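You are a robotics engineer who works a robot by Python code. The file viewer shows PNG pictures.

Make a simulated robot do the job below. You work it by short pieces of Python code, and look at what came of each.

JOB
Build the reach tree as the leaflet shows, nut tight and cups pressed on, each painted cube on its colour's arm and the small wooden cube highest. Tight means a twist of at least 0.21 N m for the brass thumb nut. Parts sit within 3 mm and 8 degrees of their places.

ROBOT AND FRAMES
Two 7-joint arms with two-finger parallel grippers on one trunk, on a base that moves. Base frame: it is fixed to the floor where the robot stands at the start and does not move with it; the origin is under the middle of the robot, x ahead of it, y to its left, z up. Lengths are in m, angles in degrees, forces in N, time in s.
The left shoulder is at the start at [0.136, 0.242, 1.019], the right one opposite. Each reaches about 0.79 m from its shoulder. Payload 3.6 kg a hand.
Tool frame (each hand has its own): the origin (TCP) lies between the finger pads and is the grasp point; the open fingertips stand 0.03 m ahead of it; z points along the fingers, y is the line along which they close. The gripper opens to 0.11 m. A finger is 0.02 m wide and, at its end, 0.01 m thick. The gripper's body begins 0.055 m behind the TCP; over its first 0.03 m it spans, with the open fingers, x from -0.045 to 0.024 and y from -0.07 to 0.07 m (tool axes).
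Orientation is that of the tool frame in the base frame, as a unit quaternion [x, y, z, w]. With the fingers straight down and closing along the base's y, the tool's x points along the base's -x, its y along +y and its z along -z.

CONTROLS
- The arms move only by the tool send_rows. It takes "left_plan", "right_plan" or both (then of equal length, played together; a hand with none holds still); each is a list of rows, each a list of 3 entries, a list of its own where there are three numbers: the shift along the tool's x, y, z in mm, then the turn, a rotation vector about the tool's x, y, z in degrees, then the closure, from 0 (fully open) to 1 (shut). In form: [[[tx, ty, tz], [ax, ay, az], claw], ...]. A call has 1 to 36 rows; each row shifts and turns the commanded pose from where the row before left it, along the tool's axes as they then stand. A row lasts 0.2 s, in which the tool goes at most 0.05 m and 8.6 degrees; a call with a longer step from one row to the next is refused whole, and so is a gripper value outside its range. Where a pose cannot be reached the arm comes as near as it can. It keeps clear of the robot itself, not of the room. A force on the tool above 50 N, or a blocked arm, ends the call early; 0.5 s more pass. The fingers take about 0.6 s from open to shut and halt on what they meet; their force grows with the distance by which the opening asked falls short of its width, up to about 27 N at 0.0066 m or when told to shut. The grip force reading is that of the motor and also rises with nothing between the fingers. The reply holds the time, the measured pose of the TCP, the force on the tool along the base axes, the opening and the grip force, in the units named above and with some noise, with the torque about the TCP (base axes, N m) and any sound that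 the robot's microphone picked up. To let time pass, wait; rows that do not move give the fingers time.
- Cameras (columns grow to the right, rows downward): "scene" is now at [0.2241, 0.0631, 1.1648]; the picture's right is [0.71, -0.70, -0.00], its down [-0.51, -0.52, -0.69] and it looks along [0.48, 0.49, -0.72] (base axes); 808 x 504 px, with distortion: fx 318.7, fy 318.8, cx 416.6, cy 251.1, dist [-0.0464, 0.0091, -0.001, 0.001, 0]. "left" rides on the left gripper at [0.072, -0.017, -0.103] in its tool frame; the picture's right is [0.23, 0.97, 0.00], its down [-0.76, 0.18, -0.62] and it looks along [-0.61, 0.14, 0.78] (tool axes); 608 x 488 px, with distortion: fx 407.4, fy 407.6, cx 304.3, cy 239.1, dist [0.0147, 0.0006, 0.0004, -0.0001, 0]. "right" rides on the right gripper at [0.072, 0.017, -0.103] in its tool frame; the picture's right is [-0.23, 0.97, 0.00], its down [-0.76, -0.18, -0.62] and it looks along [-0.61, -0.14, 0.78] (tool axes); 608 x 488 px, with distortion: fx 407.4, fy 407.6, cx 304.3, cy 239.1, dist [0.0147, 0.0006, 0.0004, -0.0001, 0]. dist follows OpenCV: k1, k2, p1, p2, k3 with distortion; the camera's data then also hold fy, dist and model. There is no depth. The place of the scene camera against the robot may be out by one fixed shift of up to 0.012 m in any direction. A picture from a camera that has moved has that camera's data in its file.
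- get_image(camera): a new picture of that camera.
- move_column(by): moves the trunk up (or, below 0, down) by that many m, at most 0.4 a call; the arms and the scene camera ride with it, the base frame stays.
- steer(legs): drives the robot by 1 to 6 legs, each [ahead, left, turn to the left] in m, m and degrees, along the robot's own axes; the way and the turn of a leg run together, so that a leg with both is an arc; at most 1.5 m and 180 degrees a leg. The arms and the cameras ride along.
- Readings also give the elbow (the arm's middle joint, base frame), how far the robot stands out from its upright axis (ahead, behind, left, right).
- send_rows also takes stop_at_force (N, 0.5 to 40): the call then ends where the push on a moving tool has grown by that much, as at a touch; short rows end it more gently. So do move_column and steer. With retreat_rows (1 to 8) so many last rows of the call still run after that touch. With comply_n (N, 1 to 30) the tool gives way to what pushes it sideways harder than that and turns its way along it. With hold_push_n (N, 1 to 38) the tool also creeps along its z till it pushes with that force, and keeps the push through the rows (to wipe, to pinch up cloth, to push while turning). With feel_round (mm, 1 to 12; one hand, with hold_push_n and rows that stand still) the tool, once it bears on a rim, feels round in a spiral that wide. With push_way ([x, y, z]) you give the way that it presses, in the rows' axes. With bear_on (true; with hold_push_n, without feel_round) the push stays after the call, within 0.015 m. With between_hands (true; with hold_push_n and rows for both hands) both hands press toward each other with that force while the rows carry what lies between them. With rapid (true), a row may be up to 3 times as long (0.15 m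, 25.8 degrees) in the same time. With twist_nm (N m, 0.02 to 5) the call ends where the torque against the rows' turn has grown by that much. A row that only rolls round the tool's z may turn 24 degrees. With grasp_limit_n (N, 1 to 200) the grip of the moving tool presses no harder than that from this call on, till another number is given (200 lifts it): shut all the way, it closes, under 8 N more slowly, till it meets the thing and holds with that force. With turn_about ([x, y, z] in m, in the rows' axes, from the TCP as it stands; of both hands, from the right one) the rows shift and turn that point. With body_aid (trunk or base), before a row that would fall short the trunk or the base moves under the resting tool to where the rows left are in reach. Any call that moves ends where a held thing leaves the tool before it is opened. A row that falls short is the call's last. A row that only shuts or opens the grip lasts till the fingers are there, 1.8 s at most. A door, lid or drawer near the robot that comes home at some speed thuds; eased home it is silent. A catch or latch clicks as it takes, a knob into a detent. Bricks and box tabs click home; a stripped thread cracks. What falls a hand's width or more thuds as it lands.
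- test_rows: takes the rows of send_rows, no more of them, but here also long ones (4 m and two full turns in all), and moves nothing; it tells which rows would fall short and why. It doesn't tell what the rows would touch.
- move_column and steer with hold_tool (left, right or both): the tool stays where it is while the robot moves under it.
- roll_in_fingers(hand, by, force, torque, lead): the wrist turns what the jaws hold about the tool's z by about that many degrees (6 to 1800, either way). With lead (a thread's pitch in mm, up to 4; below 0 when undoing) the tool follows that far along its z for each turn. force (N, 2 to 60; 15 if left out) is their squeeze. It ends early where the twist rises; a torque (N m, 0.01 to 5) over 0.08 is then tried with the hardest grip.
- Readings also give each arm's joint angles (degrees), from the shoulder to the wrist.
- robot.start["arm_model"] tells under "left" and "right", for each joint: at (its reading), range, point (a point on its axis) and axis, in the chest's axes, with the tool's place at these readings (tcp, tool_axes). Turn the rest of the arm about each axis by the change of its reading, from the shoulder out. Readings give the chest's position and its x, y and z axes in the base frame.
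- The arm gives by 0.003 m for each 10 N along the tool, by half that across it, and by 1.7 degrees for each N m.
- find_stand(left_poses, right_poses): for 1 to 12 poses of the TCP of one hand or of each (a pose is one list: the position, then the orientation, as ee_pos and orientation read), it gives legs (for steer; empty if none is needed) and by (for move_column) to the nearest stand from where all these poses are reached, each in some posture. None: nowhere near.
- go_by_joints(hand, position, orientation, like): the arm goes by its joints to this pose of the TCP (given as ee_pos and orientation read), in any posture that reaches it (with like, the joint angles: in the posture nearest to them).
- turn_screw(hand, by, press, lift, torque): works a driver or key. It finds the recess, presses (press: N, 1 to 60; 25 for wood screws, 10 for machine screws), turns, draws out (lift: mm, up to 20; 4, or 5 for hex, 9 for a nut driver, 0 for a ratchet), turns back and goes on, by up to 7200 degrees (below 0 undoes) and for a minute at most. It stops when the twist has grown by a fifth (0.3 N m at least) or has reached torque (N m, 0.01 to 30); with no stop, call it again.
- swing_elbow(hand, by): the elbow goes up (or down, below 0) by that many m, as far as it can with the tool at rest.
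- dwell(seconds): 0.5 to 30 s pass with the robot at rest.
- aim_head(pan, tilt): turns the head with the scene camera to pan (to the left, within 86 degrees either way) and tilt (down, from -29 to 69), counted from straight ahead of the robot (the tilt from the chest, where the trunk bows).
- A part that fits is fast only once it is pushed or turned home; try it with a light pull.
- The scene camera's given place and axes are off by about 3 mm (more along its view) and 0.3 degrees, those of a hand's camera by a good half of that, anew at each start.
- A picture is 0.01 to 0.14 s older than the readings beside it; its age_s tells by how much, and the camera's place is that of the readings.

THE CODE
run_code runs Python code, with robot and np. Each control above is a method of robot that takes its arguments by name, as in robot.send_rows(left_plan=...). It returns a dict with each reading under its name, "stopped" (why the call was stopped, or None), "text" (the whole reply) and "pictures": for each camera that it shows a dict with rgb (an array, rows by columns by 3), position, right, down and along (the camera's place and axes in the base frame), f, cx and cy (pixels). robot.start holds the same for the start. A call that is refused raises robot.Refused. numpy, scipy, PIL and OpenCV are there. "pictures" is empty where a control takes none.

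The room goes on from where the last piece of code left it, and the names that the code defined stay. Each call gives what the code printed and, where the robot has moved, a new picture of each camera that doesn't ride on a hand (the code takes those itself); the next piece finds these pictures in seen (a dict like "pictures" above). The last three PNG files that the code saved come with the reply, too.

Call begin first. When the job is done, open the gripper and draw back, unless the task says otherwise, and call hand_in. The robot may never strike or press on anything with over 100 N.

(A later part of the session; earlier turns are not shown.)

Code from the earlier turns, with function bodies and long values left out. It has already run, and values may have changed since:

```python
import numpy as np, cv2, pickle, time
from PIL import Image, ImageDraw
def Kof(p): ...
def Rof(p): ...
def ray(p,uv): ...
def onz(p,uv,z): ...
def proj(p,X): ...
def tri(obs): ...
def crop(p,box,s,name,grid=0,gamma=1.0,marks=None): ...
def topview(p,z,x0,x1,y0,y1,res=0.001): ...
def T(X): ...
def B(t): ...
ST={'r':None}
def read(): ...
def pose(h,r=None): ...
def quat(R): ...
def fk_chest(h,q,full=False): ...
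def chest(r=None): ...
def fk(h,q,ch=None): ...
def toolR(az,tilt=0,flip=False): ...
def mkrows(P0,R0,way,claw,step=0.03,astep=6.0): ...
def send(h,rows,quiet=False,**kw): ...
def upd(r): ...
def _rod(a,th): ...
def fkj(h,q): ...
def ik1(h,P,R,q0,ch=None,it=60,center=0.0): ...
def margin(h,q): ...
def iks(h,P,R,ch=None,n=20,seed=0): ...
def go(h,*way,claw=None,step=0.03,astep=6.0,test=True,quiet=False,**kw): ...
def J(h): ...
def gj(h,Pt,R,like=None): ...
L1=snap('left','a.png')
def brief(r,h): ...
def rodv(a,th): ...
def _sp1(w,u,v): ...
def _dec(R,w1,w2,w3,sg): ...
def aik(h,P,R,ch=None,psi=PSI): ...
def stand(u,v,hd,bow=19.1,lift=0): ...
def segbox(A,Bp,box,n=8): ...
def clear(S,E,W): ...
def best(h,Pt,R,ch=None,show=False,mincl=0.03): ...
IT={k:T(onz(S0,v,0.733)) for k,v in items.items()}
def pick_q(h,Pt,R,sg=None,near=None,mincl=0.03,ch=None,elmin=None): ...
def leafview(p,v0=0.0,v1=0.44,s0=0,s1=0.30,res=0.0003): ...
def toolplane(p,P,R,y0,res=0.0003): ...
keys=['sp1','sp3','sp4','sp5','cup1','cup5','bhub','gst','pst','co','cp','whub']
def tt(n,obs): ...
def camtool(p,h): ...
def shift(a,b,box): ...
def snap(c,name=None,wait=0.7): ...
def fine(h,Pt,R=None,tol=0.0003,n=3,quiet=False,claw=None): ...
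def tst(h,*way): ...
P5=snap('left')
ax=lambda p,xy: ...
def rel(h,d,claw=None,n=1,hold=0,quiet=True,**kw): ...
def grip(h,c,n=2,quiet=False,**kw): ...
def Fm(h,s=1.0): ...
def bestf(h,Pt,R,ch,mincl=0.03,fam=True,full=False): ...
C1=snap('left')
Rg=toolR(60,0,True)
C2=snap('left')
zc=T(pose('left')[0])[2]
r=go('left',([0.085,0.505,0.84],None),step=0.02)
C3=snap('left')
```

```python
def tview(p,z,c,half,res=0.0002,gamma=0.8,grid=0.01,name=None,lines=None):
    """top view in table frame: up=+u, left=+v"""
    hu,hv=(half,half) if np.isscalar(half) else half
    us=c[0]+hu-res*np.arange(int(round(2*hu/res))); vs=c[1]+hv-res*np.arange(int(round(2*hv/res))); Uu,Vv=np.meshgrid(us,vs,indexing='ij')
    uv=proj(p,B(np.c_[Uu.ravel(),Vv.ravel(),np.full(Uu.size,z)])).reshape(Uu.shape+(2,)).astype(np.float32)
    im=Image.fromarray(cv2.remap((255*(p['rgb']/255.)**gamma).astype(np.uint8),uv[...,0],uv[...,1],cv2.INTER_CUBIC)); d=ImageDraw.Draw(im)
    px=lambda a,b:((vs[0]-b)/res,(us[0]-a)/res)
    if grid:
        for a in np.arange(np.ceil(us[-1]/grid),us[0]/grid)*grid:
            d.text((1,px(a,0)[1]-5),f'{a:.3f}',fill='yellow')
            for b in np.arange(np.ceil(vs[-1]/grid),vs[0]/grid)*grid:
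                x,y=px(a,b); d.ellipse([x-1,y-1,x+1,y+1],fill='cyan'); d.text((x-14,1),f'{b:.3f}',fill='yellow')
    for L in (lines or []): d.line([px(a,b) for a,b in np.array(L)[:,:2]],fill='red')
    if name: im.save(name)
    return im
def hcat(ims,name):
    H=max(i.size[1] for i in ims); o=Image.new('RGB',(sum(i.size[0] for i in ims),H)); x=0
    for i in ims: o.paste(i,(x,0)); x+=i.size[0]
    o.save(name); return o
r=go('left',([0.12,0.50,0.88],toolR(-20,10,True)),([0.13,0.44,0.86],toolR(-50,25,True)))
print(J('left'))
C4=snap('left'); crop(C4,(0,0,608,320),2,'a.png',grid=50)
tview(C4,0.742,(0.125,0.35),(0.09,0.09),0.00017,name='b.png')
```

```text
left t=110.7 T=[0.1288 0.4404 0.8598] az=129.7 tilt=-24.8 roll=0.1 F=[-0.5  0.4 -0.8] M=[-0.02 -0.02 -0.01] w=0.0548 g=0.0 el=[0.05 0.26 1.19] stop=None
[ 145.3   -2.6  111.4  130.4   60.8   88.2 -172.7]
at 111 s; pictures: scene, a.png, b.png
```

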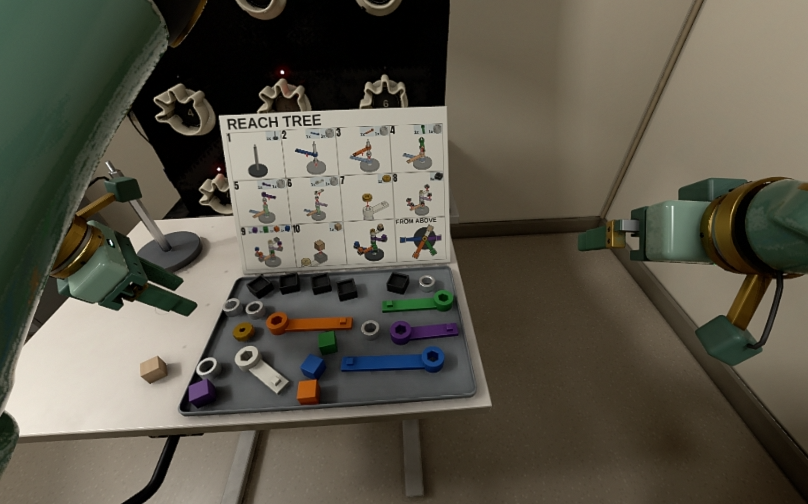

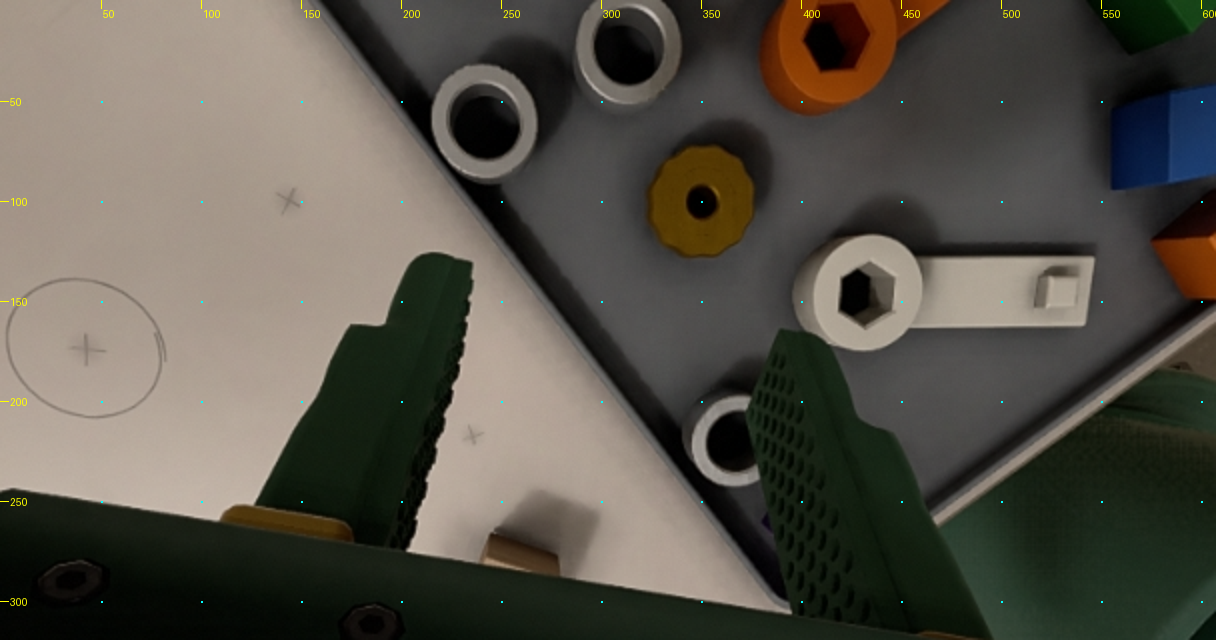

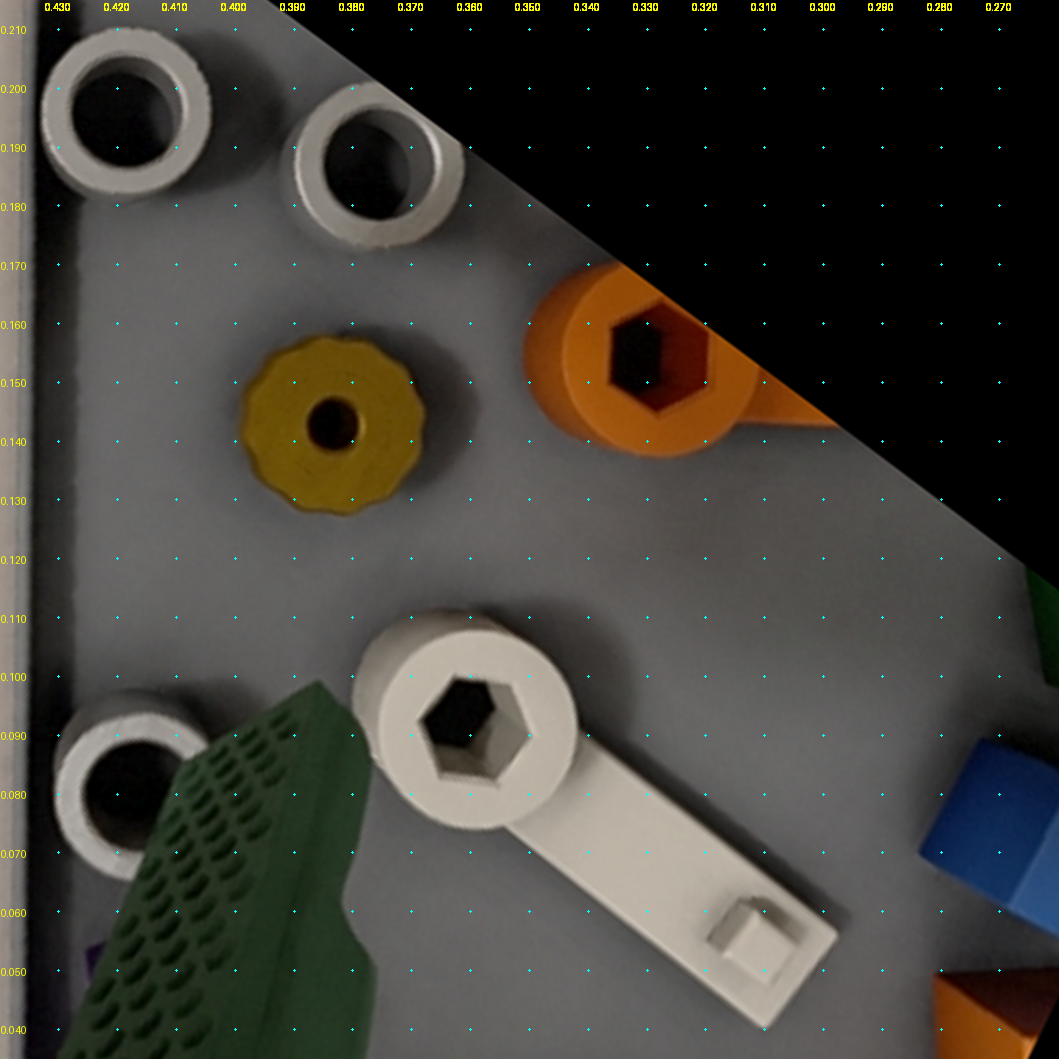

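```python
Rg=toolR(1,20,True)
r=go('left',([0.16,0.52,0.93],toolR(-20,20,True)),([0.25,0.58,1.01],Rg),([0.362,0.615,1.0],Rg))
P7=snap('left')
r=go('left',([0.364,0.615,0.96],Rg),([0.364,0.615,0.902],Rg),step=0.015)
P8=snap('left')
ims=[crop(p,(180,20,420,320),2.5,None,grid=20,gamma=0.7,marks=ax(p,(0.3675,0.614))) for p in (P7,P8)]
hcat(ims,'a.png')
```

```text
left t=115.3 T=[0.3622 0.6159 1.0004] az=-178.8 tilt=-20.2 roll=0.1 F=[ 1.  -0.6  0.6] M=[0.   0.   0.04] w=0.0548 g=0.0 el=[0.1  0.41 1.12] stop=None
left t=117.9 T=[0.3632 0.6142 0.9002] az=-178.8 tilt=-20.2 roll=-0.0 F=[-0.7  0.2 -0.6] M=[-0.02 -0.01  0.02] w=0.0548 g=0.0 el=[0.11 0.39 1.07] stop=None
at 119 s; pictures: scene, a.png
```

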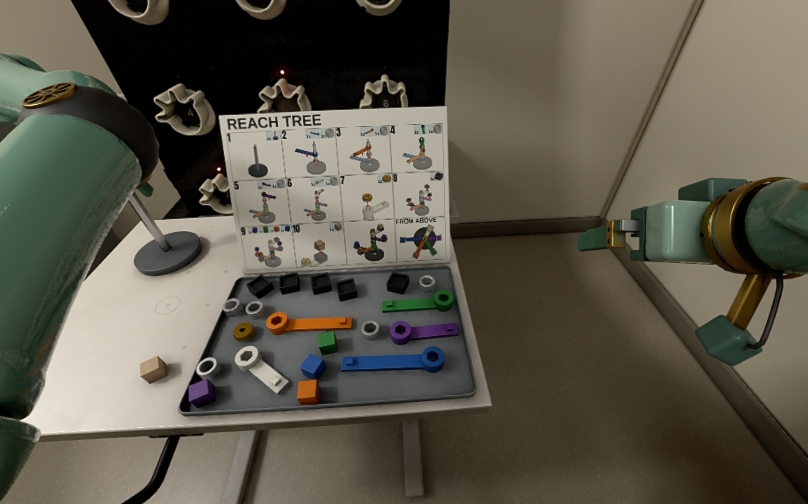

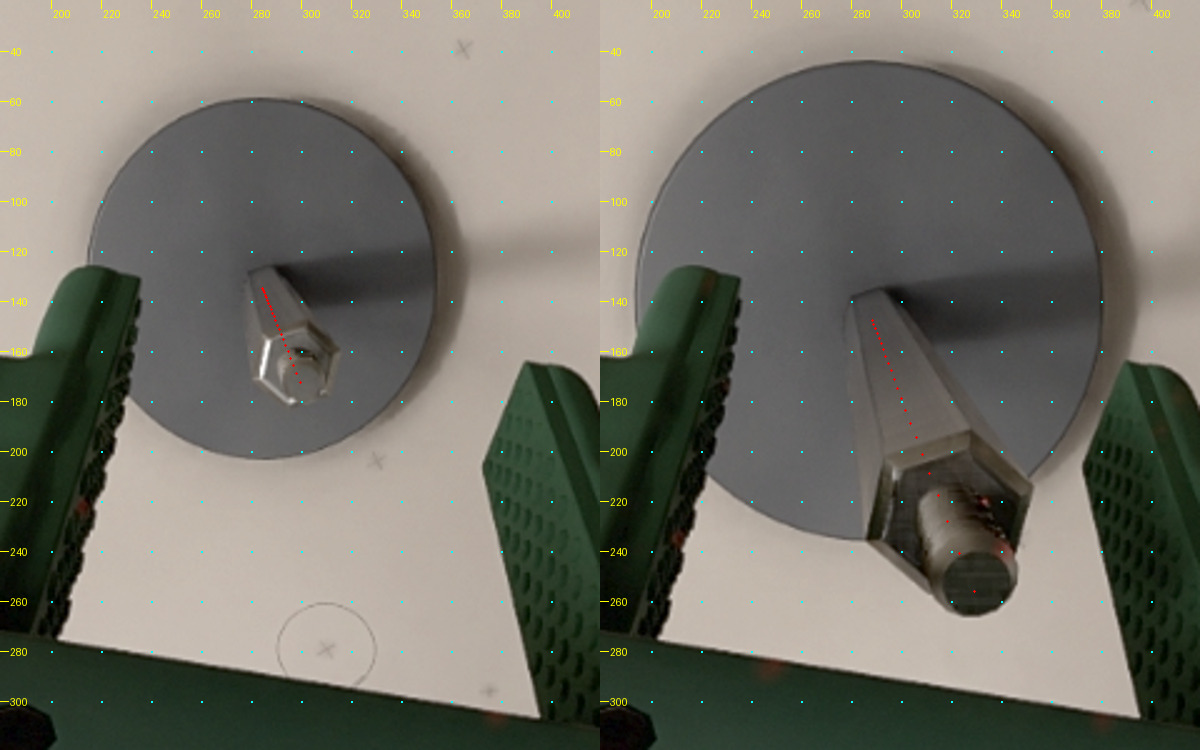

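```python
grip('left',0.75,quiet=True); grip('left',1.0)
rel('left',[0,0,0.022],n=6,quiet=False)
print(Fm('left'))
rel('left',[-0.168,-0.012,0],n=20,quiet=False)
print(Fm('left')); brief(ST['r'],'left')
```

```text
left t=120.1 T=[0.3619 0.6153 0.9011] az=-178.8 tilt=-20.0 roll=0.0 F=[0.4 1.  0.4] M=[ 0.   -0.04  0.  ] w=0.0162 g=27.0 el=[0.11 0.39 1.07] stop=None
left t=122.5 T=[0.3646 0.6136 0.9232] az=-178.7 tilt=-19.8 roll=-0.1 F=[  0.   -0.7 -19.5] M=[-0.01  0.07  0.01] w=0.0162 g=26.9 el=[0.11 0.39 1.08] stop=None
[ -0.0628   0.0072 -19.65  ]
left t=127.9 T=[0.1949 0.6046 0.9205] az=-178.9 tilt=-19.8 roll=0.1 F=[ -0.4  -0.8 -20.7] M=[0.07 0.02 0.  ] w=0.0162 g=27.0 el=[0.09 0.32 1.14] stop=None
[  0.1378  -0.1304 -19.63  ]
left t=128.9 T=[0.195  0.6044 0.9206] az=-178.8 tilt=-19.7 roll=-0.0 F=[  0.1  -0.1 -19.6] M=[-0.    0.04 -0.05] w=0.0162 g=26.8 el=[0.09 0.32 1.14] stop=None
at 129 s; pictures: scene
```

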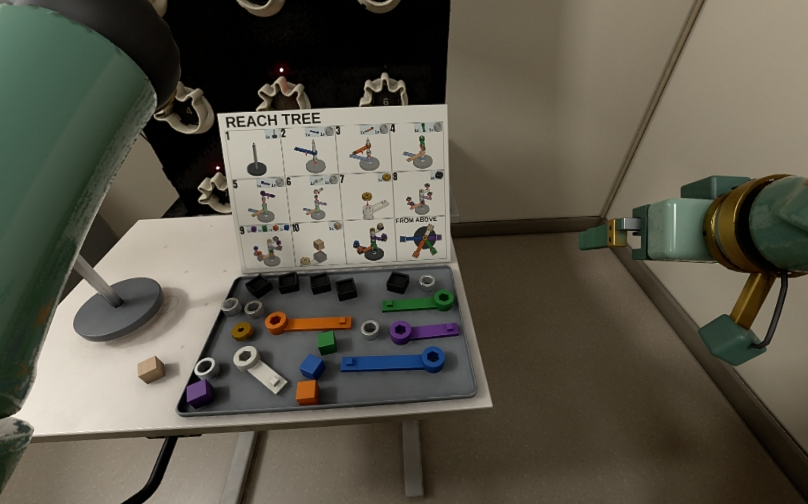

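```python
rel('left',[0,0,-0.014],n=5,quiet=False)
rel('left',[0,0,-0.016],n=14,quiet=False,stop_at_force=16)
print(Fm('left')); brief(ST['r'],'left')
```

```text
left t=130.2 T=[0.1956 0.6051 0.9083] az=-178.8 tilt=-19.7 roll=-0.0 F=[ -0.4  -0.1 -19.5] M=[0.03 0.09 0.  ] w=0.0162 g=27.4 el=[0.1  0.32 1.13] stop=None
left t=133.4 T=[0.1945 0.6049 0.9007] az=-178.8 tilt=-20.0 roll=0.0 F=[  0.   -1.7 -16.3] M=[-0.02 -0.01 -0.04] w=0.0162 g=27.0 el=[0.1  0.32 1.13] stop=stopped in row 13 (left hand): the force on the tool changed by as much as was asked; the commanded pose now lies on the row's line, as far along as the tool got | stopped in row 13 (left hand): the force on the tool changed by as much as was asked; the commanded pose now lies on the row's line, as far along as the tool got
[ -0.1019  -0.5262 -16.01  ]
left t=134.4 T=[0.1946 0.6045 0.9006] az=-178.7 tilt=-20.0 roll=-0.1 F=[ -0.1  -0.5 -16. ] M=[0.02 0.   0.  ] w=0.0162 g=27.1 el=[0.1  0.32 1.13] stop=None
at 134 s; pictures: scene
```

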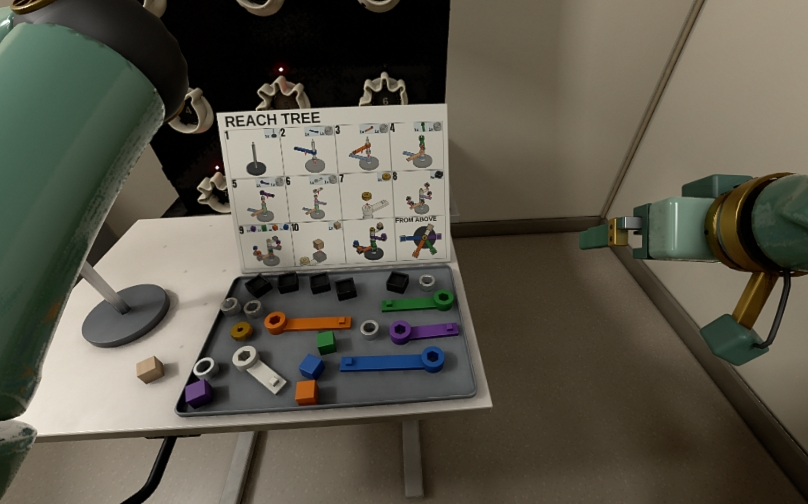

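```python
rel('left',[0,0,-0.005],n=3,quiet=False); print(Fm('left'))
grip('left',0.5)
r=go('left',([0.195,0.605,1.0],None),step=0.02)
P9=snap('left'); crop(P9,(180,20,420,320),2.5,'a.png',grid=20,gamma=0.7,marks=ax(P9,(0.2,0.604)))
rr=[0.125,0.11,0.095,0.08,0.06]; W=np.array([0.2,0.604])
for u,v,hd,bow,lift in [(-0.28,0.28,45,0,0.05),(-0.28,0.28,55,0,0.05),(-0.28,0.28,65,0,0.05),(-0.28,0.28,55,0,0.1)]:
    ch=stand(u,v,hd,bow,lift); h='right'
    mv=lambda P:max(bestf(h,P,toolR(az,0),ch) for az in (0,180))
    print((u,v,hd,bow,lift),np.round(T(aik(h,B([0,0,1]),toolR(0),ch)[4]),2),'post',mv(list(W)+[0.99]),[bestf(h,list(W)+[z],toolR(az,48,True),ch) for az in (30,60) for z in (0.96,0.75)])
    for b in (151,):
        dirs=[np.array([np.cos(np.radians(b+60*i)),np.sin(np.radians(b+60*i))]) for i in range(5)]
        print('    ',b,'bars',[(mv(list(W+0.07*d)+[0.99]),mv(list(W+0.07*d)+[0.78+0.04*i])) for i,d in enumerate(dirs[:3])],'cups',[mv(list(W+r_*d)+[0.80+0.04*i]) for i,(d,r_) in enumerate(zip(dirs,rr))])
    print('    ',bestf(h,list(W)+[0.75],toolR(50,48,True),ch,full=True),bestf(h,list(W)+[0.95],toolR(50,0,True),ch,full=True))
for u,v,hd,bow,lift in [(-0.28,0.28,10,0,0.05),(-0.28,0.28,25,0,0.05),(-0.28,0.28,40,0,0.05),(-0.28,0.28,55,0,0.05)]:
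    ch=stand(u,v,hd,bow,lift); mv=lambda P:max(bestf(h,P,toolR(az,0),ch,0.01) for az in (0,180))
    print((u,v,hd,bow,lift),{k:mv([IT[k][0],IT[k][1],0.75]) for k in keys})
```

```text
left t=135.2 T=[0.1943 0.6045 0.9005] az=-178.9 tilt=-20.1 roll=-0.1 F=[ 1.2  0.7 -2.7] M=[-0.14 -0.06 -0.14] w=0.0162 g=26.7 el=[0.1  0.32 1.13] stop=None
[ 2.7239  0.1863 -1.78  ]
left t=138.9 T=[0.1936 0.6051 0.8998] az=-178.8 tilt=-19.9 roll=0.0 F=[ 0.1 -0.3 -2.1] M=[-0.03 -0.01  0.03] w=0.055 g=0.1 el=[0.1  0.32 1.13] stop=None
left t=140.4 T=[0.1956 0.6041 0.9931] az=-178.8 tilt=-19.9 roll=-0.1 F=[ 0.  -0.2  0.2] M=[-0.02  0.01  0.01] w=0.055 g=0.0 el=[0.07 0.32 1.18] stop=None
(-0.28, 0.28, 45, 0, 0.05) [-0.1   0.12  1.1 ] post 32 [46, 41, 42, 52]
     151 bars [(25, 23), (42, 42), (46, 48)] cups [16, 45, 45, 39, -1]
     (array([ 61.,  27., -88.,  86.,  35., -67., -85.]), array([0.17, 0.22, 0.95]), np.float64(0.1), np.float64(0.03)) (array([  95.,   11.,  -92.,   51., -123.,  113.,   -2.]), array([0.15, 0.32, 1.12]), np.float64(0.17), np.float64(0.16))
(-0.28, 0.28, 55, 0, 0.05) [-0.07  0.16  1.1 ] post 48 [37, 52, 31, 46]
     151 bars [(43, 42), (49, 53), (45, 46)] cups [35, 44, 45, 46, 41]
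     (array([ 66.,  40., -98.,  97.,  35., -71., -69.]), array([0.21, 0.25, 0.99]), np.float64(0.08), np.float64(0.04)) (array([  99.,   30.,  -98.,   70., -116.,  109.,   10.]), array([0.2 , 0.31, 1.14]), np.float64(0.15), np.float64(0.11))
(-0.28, 0.28, 65, 0, 0.05) [-0.05  0.2   1.1 ] post 47 [26, 42, 21, 36]
     151 bars [(45, 58), (43, 43), (42, 42)] cups [52, 33, 37, 45, 46]
     (array([  67.,   53., -103.,  107.,   33.,  -75.,  -58.]), array([0.24, 0.27, 1.01]), np.float64(0.05), np.float64(0.05)) (array([ 101.,   47.,  -99.,   85., -118.,  109.,   17.]), array([0.23, 0.32, 1.14]), np.float64(0.12), np.float64(0.07))
(-0.28, 0.28, 55, 0, 0.1) [-0.07  0.16  1.15] post 47 [38, 51, 32, 54]
     151 bars [(44, 39), (48, 56), (45, 54)] cups [33, 47, 49, 48, 43]
     (array([ 53.,  37., -88.,  89.,  26., -66., -75.]), array([0.19, 0.24, 0.99]), np.float64(0.1), np.float64(0.08)) (array([  93.,   30.,  -97.,   71., -118.,  103.,   13.]), array([0.2 , 0.32, 1.16]), np.float64(0.16), np.float64(0.12))
(-0.28, 0.28, 10, 0, 0.05) {'sp1': 12, 'sp3': 21, 'sp4': 37, 'sp5': 55, 'cup1': 13, 'cup5': 59, 'bhub': 19, 'gst': 47, 'pst': 30, 'co': 27, 'cp': 22, 'whub': 32}
(-0.28, 0.28, 25, 0, 0.05) {'sp1': 38, 'sp3': 39, 'sp4': 23, 'sp5': 39, 'cup1': 42, 'cup5': 42, 'bhub': 7, 'gst': 32, 'pst': 18, 'co': 15, 'cp': 39, 'whub': 40}
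(-0.28, 0.28, 40, 0, 0.05) {'sp1': 53, 'sp3': 34, 'sp4': 11, 'sp5': 28, 'cup1': 56, 'cup5': 29, 'bhub': -1, 'gst': 20, 'pst': -1, 'co': 4, 'cp': 29, 'whub': 26}
(-0.28, 0.28, 55, 0, 0.05) {'sp1': 37, 'sp3': 20, 'sp4': -1, 'sp5': -1, 'cup1': 39, 'cup5': -1, 'bhub': -1, 'gst': -1, 'pst': -1, 'co': -1, 'cp': 17, 'whub': 13}
at 141 s; pictures: scene, a.png
```

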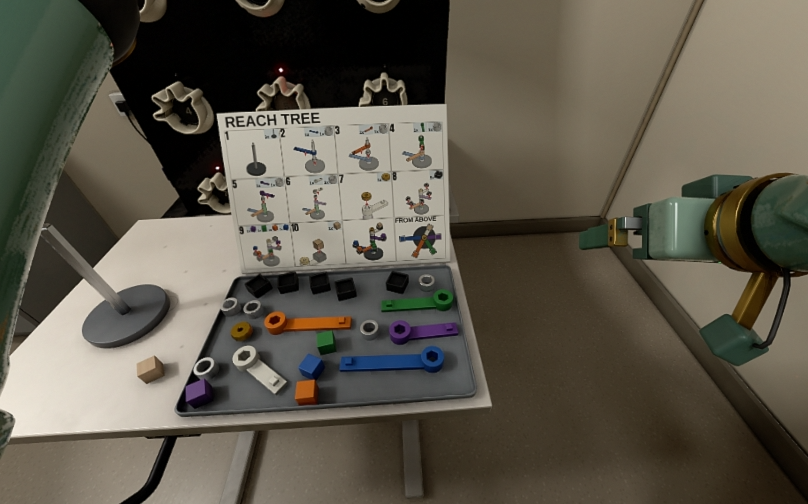

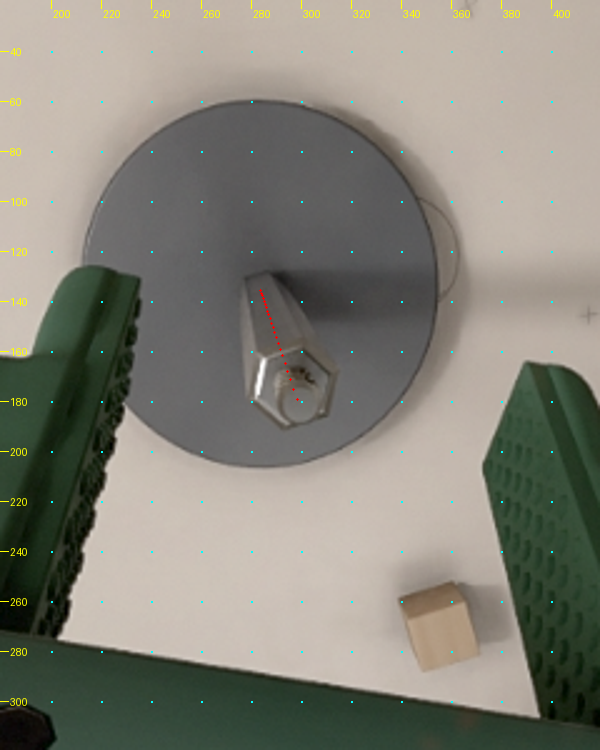

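```python
r=go('left',([0.15,0.60,1.06],toolR(10,10,True)),([0.06,0.66,1.08],toolR(20,10,True)))
print(J('left'))
r=upd(robot.move_column(by=0.09)); print(r['text'])
```

```text
left t=143.0 T=[0.0596 0.6596 1.0806] az=-160.3 tilt=-9.8 roll=-0.1 F=[-0.3 -0.6  0. ] M=[-0.03 -0.01 -0.05] w=0.055 g=0.2 el=[0.03 0.36 1.24] stop=None
[ 156.    12.4   67.9   96.4   18.9  108.5 -108.8]
t: 144.6
left_ee_pos: [0.2412, 0.6215, 1.1705]
left_orientation: [0.921, 0.379, 0.083, -0.032]
left_wrist_force: [0.3, 0.2, 0.6]
left_ft_torque: [-0.01, 0.02, -0.01]
left_gripper_width: 0.055
left_finger_force: 0.2
left_joint angles: [150.3, 9.6, 74.2, 94.3, 19.8, 104.9, -99.5]
left_elbow: [0.2995, 0.3211, 1.3336]
right_ee_pos: [0.5784, -0.1193, 1.0457]
right_orientation: [-0.123, 0.915, 0.053, 0.381]
right_wrist_force: [0.6, -0.2, 0.6]
right_ft_torque: [0.0, 0.0, -0.03]
right_gripper_width: 0.11
right_finger_force: 0.1
right_joint angles: [133.1, 39.1, -111.4, 116.9, -132.5, 68.1, -125.4]
right_elbow: [0.3285, -0.4166, 1.2283]
trunk travel left (down, up): [-0.223, 0.54]
robot x, y, heading: [-0.0016, 0.0028, 0.0]
stands out: [0.622, 0.27, 0.695, 0.488]
chest position: [0.0828, -0.001, 1.1105]
chest axes: [[0.9741, -0.0001, -0.2263], [0.0, 1.0, -0.0001], [0.2263, 0.0001, 0.9741]]
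head pan, tilt: [20.0, 42.0]
at 145 s; pictures: scene
```

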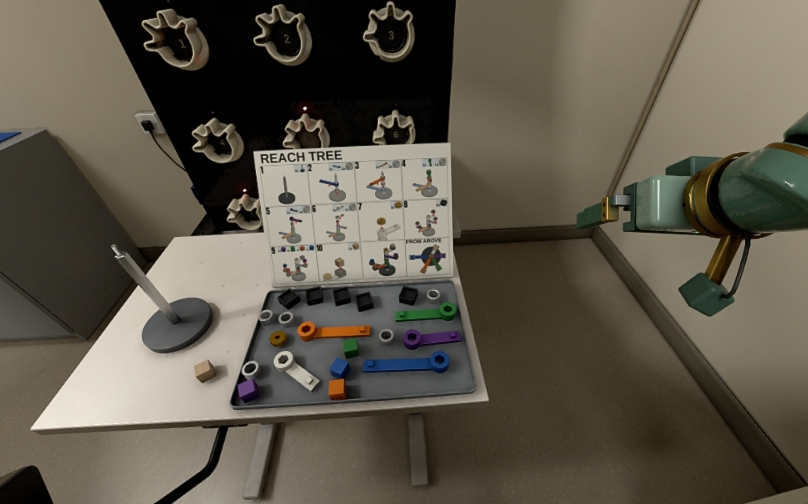

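```python
for u,v,hd in [(-0.34,0.28,40),(-0.34,0.28,48),(-0.36,0.3,45),(-0.32,0.28,45)]:
    ch=stand(u,v,hd,13.1,0.074); h='right'
    mv=lambda P:max(bestf(h,P,toolR(az,0),ch) for az in (0,180))
    print((u,v,hd),np.round(T(aik(h,B([0,0,1]),toolR(0),ch)[4]),2),'post',mv(list(W)+[0.99]),[bestf(h,list(W)+[z],toolR(az,48,True),ch) for az in (30,60) for z in (0.96,0.75)])
    for b in (151,):
        dirs=[np.array([np.cos(np.radians(b+60*i)),np.sin(np.radians(b+60*i))]) for i in range(5)]
        print('    ',b,'bars',[(mv(list(W+0.07*d)+[0.99]),mv(list(W+0.07*d)+[0.78+0.04*i])) for i,d in enumerate(dirs[:3])],'cups',[mv(list(W+r_*d)+[0.80+0.04*i]) for i,(d,r_) in enumerate(zip(dirs,rr))])
    print('    ',bestf(h,list(W)+[0.75],toolR(50,48,True),ch,full=True),bestf(h,list(W)+[0.95],toolR(50,0,True),ch,full=True))
for u,v,hd in [(-0.34,0.28,0),(-0.34,0.28,10),(-0.34,0.28,25),(-0.34,0.28,45)]:
    ch=stand(u,v,hd,13.1,0.074); mv=lambda P:max(bestf(h,P,toolR(az,0),ch,0.01) for az in (0,180))
    print((u,v,hd),{k:mv([IT[k][0],IT[k][1],0.75]) for k in keys})
Pt=T([0.42,-0.12,1.0]); print(Pt)
best('right',Pt,toolR(5,20,True),show=True)
```

```text
(-0.34, 0.28, 40) [-0.11  0.16  1.11] post 37 [40, 43, 35, 52]
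     151 bars [(30, 28), (44, 44), (49, 49)] cups [22, 47, 45, 43, 23]
     (array([ 72.,  29., -90.,  92.,  32., -66., -85.]), array([0.16, 0.22, 0.96]), np.float64(0.1), np.float64(0.03)) (array([ 107.,   15.,  -90.,   64., -124.,  113.,    2.]), array([0.16, 0.32, 1.13]), np.float64(0.17), np.float64(0.15))
(-0.34, 0.28, 48) [-0.09  0.19  1.11] post 47 [30, 47, 26, 43]
     151 bars [(45, 43), (47, 49), (48, 48)] cups [37, 38, 44, 47, 44]
     (array([  78.,   40., -100.,  100.,   30.,  -67.,  -71.]), array([0.2 , 0.25, 0.99]), np.float64(0.09), np.float64(0.03)) (array([ 111.,   30.,  -96.,   78., -118.,  108.,   10.]), array([0.2 , 0.31, 1.14]), np.float64(0.15), np.float64(0.11))
(-0.36, 0.3, 45) [-0.12  0.2   1.11] post 46 [32, 48, 29, 45]
     151 bars [(44, 42), (48, 51), (48, 48)] cups [36, 40, 45, 47, 41]
     (array([ 78.,  40., -99.,  98.,  30., -63., -76.]), array([0.17, 0.24, 0.99]), np.float64(0.1), np.float64(0.03)) (array([ 113.,   28., -101.,   74., -112.,  105.,    7.]), array([0.17, 0.32, 1.15]), np.float64(0.17), np.float64(0.13))
(-0.32, 0.28, 45) [-0.08  0.18  1.11] post 47 [32, 48, 27, 43]
     151 bars [(39, 37), (48, 50), (48, 48)] cups [31, 40, 44, 46, 39]
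     (array([  80.,   34., -103.,  100.,   32.,  -70.,  -69.]), array([0.21, 0.25, 0.99]), np.float64(0.08), np.float64(0.04)) (array([ 111.,   25.,  -97.,   77., -116.,  107.,   12.]), array([0.2 , 0.31, 1.14]), np.float64(0.15), np.float64(0.1))
(-0.34, 0.28, 0) {'sp1': -1, 'sp3': 10, 'sp4': 42, 'sp5': 58, 'cup1': -1, 'cup5': 50, 'bhub': 24, 'gst': 53, 'pst': 36, 'co': 33, 'cp': 12, 'whub': 21}
(-0.34, 0.28, 10) {'sp1': 18, 'sp3': 24, 'sp4': 32, 'sp5': 50, 'cup1': 21, 'cup5': 53, 'bhub': 15, 'gst': 42, 'pst': 27, 'co': 23, 'cp': 25, 'whub': 34}
(-0.34, 0.28, 25) {'sp1': 45, 'sp3': 40, 'sp4': 19, 'sp5': 37, 'cup1': 49, 'cup5': 38, 'bhub': 2, 'gst': 28, 'pst': 17, 'co': 10, 'cp': 35, 'whub': 32}
(-0.34, 0.28, 45) {'sp1': 39, 'sp3': 20, 'sp4': 8, 'sp5': -1, 'cup1': 43, 'cup5': -1, 'bhub': -1, 'gst': -1, 'pst': -1, 'co': -1, 'cp': 16, 'whub': 14}
[-0.0889 -0.0865  1.    ]
   [ 160.   30. -135.  135.  -90.   49.   45.] mg 9 el [-0.33 -0.26  1.33] cl 0.433 n 18
   [ 160.   30. -135.  135.  116.  -49. -109.] mg 9 el [-0.33 -0.26  1.33] cl 0.433 n 20
at 145 s; pictures: none, as the robot has not moved
```

```python
Pt=T([0.48,-0.14,1.02]); R=toolR(-5,10,True)
q=pick_q('right',Pt,R,-1); print(q)
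r=gj('right',Pt,R,q)
def where():
    x,y,hd=ST['r']['robot x, y, heading']; return T([x,y,0])[:2],hd-25
def drive(u,v,hd,**kw):
    (p,h0)=where(); d=np.array([u,v])-p; a=np.radians(h0)
    legs=[]
    if np.linalg.norm(d)>0.012: legs.append([float(d@[np.cos(a),np.sin(a)]),float(d@[-np.sin(a),np.cos(a)]),0.0])
    if abs(hd-h0)>0.7: legs.append([0.0,0.0,float(hd-h0)])
    if legs:
        r=upd(robot.steer(legs=legs,**kw)); print('drive',where(),r['stopped'],r['stands out'],[l for l in r['text'].split('\n') if not l.startswith(('t:','left','right','trunk travel','robot x','stands out','chest ','head pan'))])
drive(-0.40,0.26,10)
r=upd(robot.aim_head(pan=25,tilt=50))
brief(r,'left'); brief(r,'right')
```

```text
[ 138.1101   37.0965 -112.7442  114.7615  132.3735  -86.4448 -103.2346]
right t=150.0 T=[-0.0436 -0.1302  1.0212] az=175.1 tilt=-9.9 roll=0.0 F=[-0.  -0.1  0. ] M=[ 0.03 -0.01 -0.01] w=0.11 g=0.0 el=[-0.3  -0.31  1.24] stop=None
[ 136.4   38.  -110.1  114.8  132.5  -89.  -102.1]
drive (array([-0.4   ,  0.2597]), 10.0) None [0.559, 0.305, 0.695, 0.482] []
left t=154.1 T=[-0.2693  0.9101  1.1721] az=-125.5 tilt=-10.2 roll=0.1 F=[-0.  -0.3  0. ] M=[-0.03 -0.01  0.02] w=0.055 g=0.0 el=[-0.16  0.63  1.33] stop=None
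right t=154.1 T=[0.0969 0.2013 1.0197] az=-150.0 tilt=-10.1 roll=0.1 F=[-0.1 -0.3 -0.2] M=[ 0.02 -0.01  0.  ] w=0.11 g=0.1 el=[-0.01 -0.09  1.24] stop=None
at 154 s; pictures: scene
```

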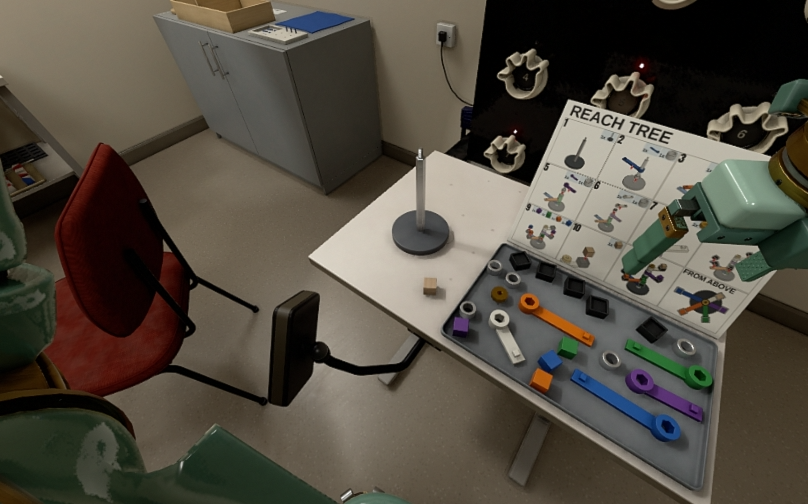

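```python
S4=snap('scene')
tt('ball',[(L1,(228,215)),(S4,(320,352))])
tt('post tip',[(P9,(299,181)),(S4,(421,150))])
drive(-0.36,0.285,10)
h='right'
CAL=[]
for Pt,R in [([0.13,0.22,0.88],toolR(30,25,True)),([0.13,0.28,0.85],toolR(90,30,True)),([0.14,0.14,0.85],toolR(90,30,True)),([0.13,0.15,0.85],toolR(0,25,True))]:
    go(h,(Pt,R)); print(J(h)); CAL.append(snap(h))
Image.fromarray(np.vstack([np.hstack([c['rgb'][:320] for c in CAL[:2]]),np.hstack([c['rgb'][:320] for c in CAL[2:]])])).save('a.png')
```

```text
ball [-0.1457  0.5522  0.7873] [array([ 1. , -0.2]), array([-0.8,  0. ])]
post tip [0.1971 0.6029 0.9308] [array([-1.2,  0.5]), array([0.3, 0. ])]
drive (array([-0.3564,  0.2822]), 10.100000000000001) None [0.559, 0.325, 0.695, 0.482] []
right t=157.6 T=[0.1282 0.2181 0.8796] az=-150.1 tilt=-24.8 roll=-0.1 F=[0.2 0.1 0.1] M=[-0.    0.02  0.  ] w=0.11 g=0.1 el=[ 0.05 -0.1   1.15] stop=None
[ 118.3   44.4 -116.9  130.9   82.5  -72.7  -85.1]
right t=161.1 T=[0.1328 0.2801 0.8495] az=-89.7 tilt=-30.1 roll=0.0 F=[1.1 0.6 1. ] M=[-0.02  0.03  0.  ] w=0.11 g=0.1 el=[ 0.04 -0.09  1.01] stop=None
[  80.3   43.5  -77.5  113.5  101.3  -75.3 -173.1]
right t=163.3 T=[0.1386 0.1399 0.8518] az=-89.9 tilt=-30.1 roll=0.1 F=[ 0.7 -0.3 -0.3] M=[-0.01  0.   -0.02] w=0.11 g=0.0 el=[-0.07 -0.09  0.87] stop=None
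[  33.7   34.    -8.9  117.   118.5 -133.2 -173.3]
right t=167.6 T=[0.1302 0.1498 0.8487] az=179.9 tilt=-25.5 roll=-0.1 F=[ 0.6 -0.1 -0.5] M=[ 0.01 -0.03 -0.02] w=0.11 g=0.1 el=[-0.05 -0.09  0.89] stop=None
[  42.9   38.9  -38.6  133.9   88.7 -143.9  -59.5]
at 168 s; pictures: scene, a.png
```

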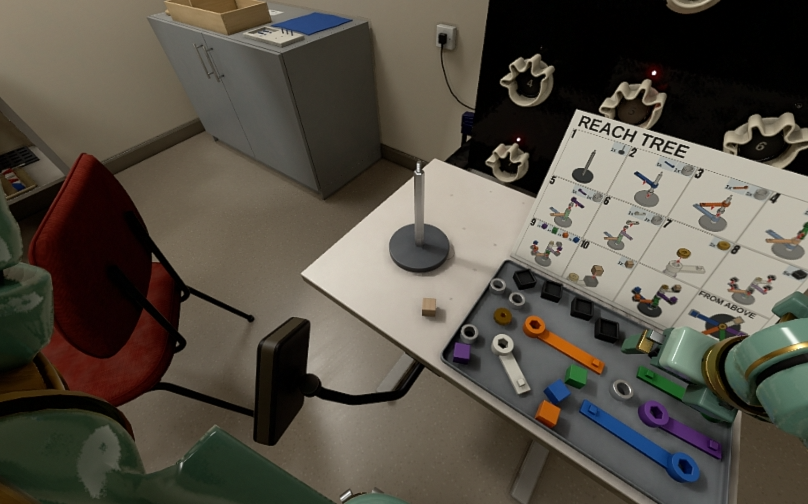

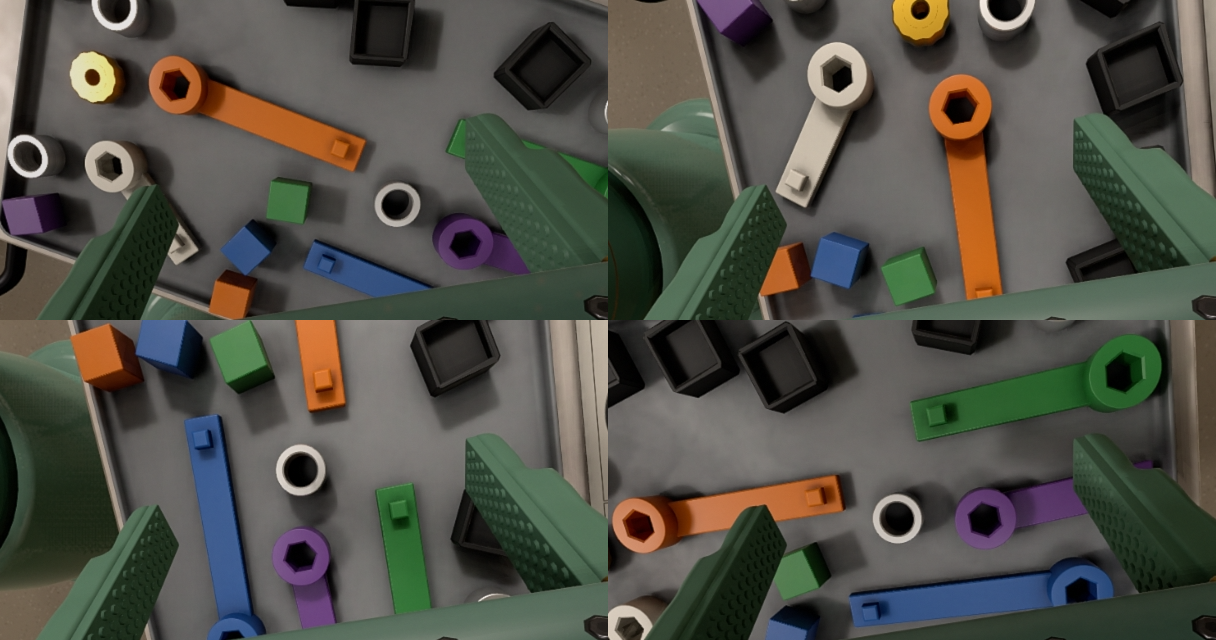

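```python
r=upd(robot.swing_elbow(hand='right',by=0.25)); brief(r,h); print(J(h))
for Pt,R in [([0.12,0.2,0.84],toolR(-60,0,True)),([0.13,0.22,0.83],toolR(-120,0,True)),([0.13,0.25,0.85],toolR(-180,0,True)),([0.13,0.25,0.86],toolR(-90,0,True)),([0.13,0.24,0.82],toolR(0,0,True)),([0.13,0.28,0.80],toolR(45,45,True))]:
    go(h,(Pt,R)); print(J(h)); CAL.append(snap(h))
Image.fromarray(np.vstack([np.hstack([c['rgb'][:320] for c in CAL[i:i+2]]) for i in (4,6,8)])).save('a.png')
for c in CAL: print(camtool(c,'right'))
```

```text
right t=170.5 T=[0.1285 0.1486 0.8487] az=179.9 tilt=-25.1 roll=-0.0 F=[-0.1 -0.2  0.9] M=[0.01 0.   0.  ] w=0.11 g=0.1 el=[ 0.04 -0.11  1.14] stop=None
[ 118.9   48.1 -125.2  134.    78.1  -83.2  -51.3]
right t=173.1 T=[0.1217 0.201  0.8405] az=120.1 tilt=-0.1 roll=0.2 F=[-0.4  0.3  0.5] M=[0.03 0.01 0.01] w=0.11 g=0.1 el=[ 0.07 -0.06  1.15] stop=None
[ 118.8   36.3 -121.3  115.4  113.8  -76.8  -13.3]
right t=176.4 T=[0.1301 0.2198 0.8289] az=59.7 tilt=0.2 roll=-0.2 F=[0.8 0.5 0.4] M=[-0.    0.02  0.02] w=0.11 g=0.0 el=[ 0.08 -0.03  1.16] stop=None
[ 120.2   30.3 -125.9  111.4  113.7  -70.1   44.7]
right t=179.8 T=[0.1317 0.2503 0.8521] az=-0.5 tilt=-0.1 roll=0.1 F=[ 0.3 -0.4 -0.1] M=[ 0.01 -0.04  0.01] w=0.11 g=0.1 el=[0.08 0.01 1.19] stop=None
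[ 125.6   23.6 -127.9  108.6  121.   -67.4  103.3]
right t=184.2 T=[0.133  0.2502 0.8577] az=89.9 tilt=0.0 roll=0.2 F=[ 0.4  0.2 -0.8] M=[-0.02  0.02 -0.01] w=0.11 g=0.0 el=[ 0.09 -0.02  1.14] stop=None
[ 114.5   29.9 -112.5  108.7  118.5  -84.1   20.3]
right t=188.4 T=[0.1287 0.2414 0.8197] az=-179.5 tilt=0.3 roll=-0.1 F=[ 0.  -0.1 -0.6] M=[-0.02 -0.    0.01] w=0.11 g=0.1 el=[ 0.08 -0.04  1.07] stop=None
[ 100.3   33.5 -102.4  108.8  110.6  -92.5  -66.7]
right t=191.8 T=[0.1299 0.28   0.7992] az=-135.0 tilt=-45.1 roll=0.2 F=[0.4 0.6 0.7] M=[0.01 0.   0.02] w=0.11 g=0.1 el=[ 0.04 -0.1   1.01] stop=None
[  83.    44.6 -102.8  126.4   36.   -64.   -92.9]
[  75.5112   15.8518 -104.3557]
[  73.464    16.0934 -103.9529]
[  73.7897   17.3053 -103.3467]
[  72.9678   15.7266 -102.2182]
[  71.1991   15.1768 -105.4   ]
[  70.693    16.9218 -104.4845]
[  70.9738   18.063  -103.2   ]
[  71.0677   17.5292 -104.4952]
[  73.1703   15.4299 -104.2981]
[  72.5792   15.6767 -104.25  ]
at 192 s; pictures: scene, a.png
```

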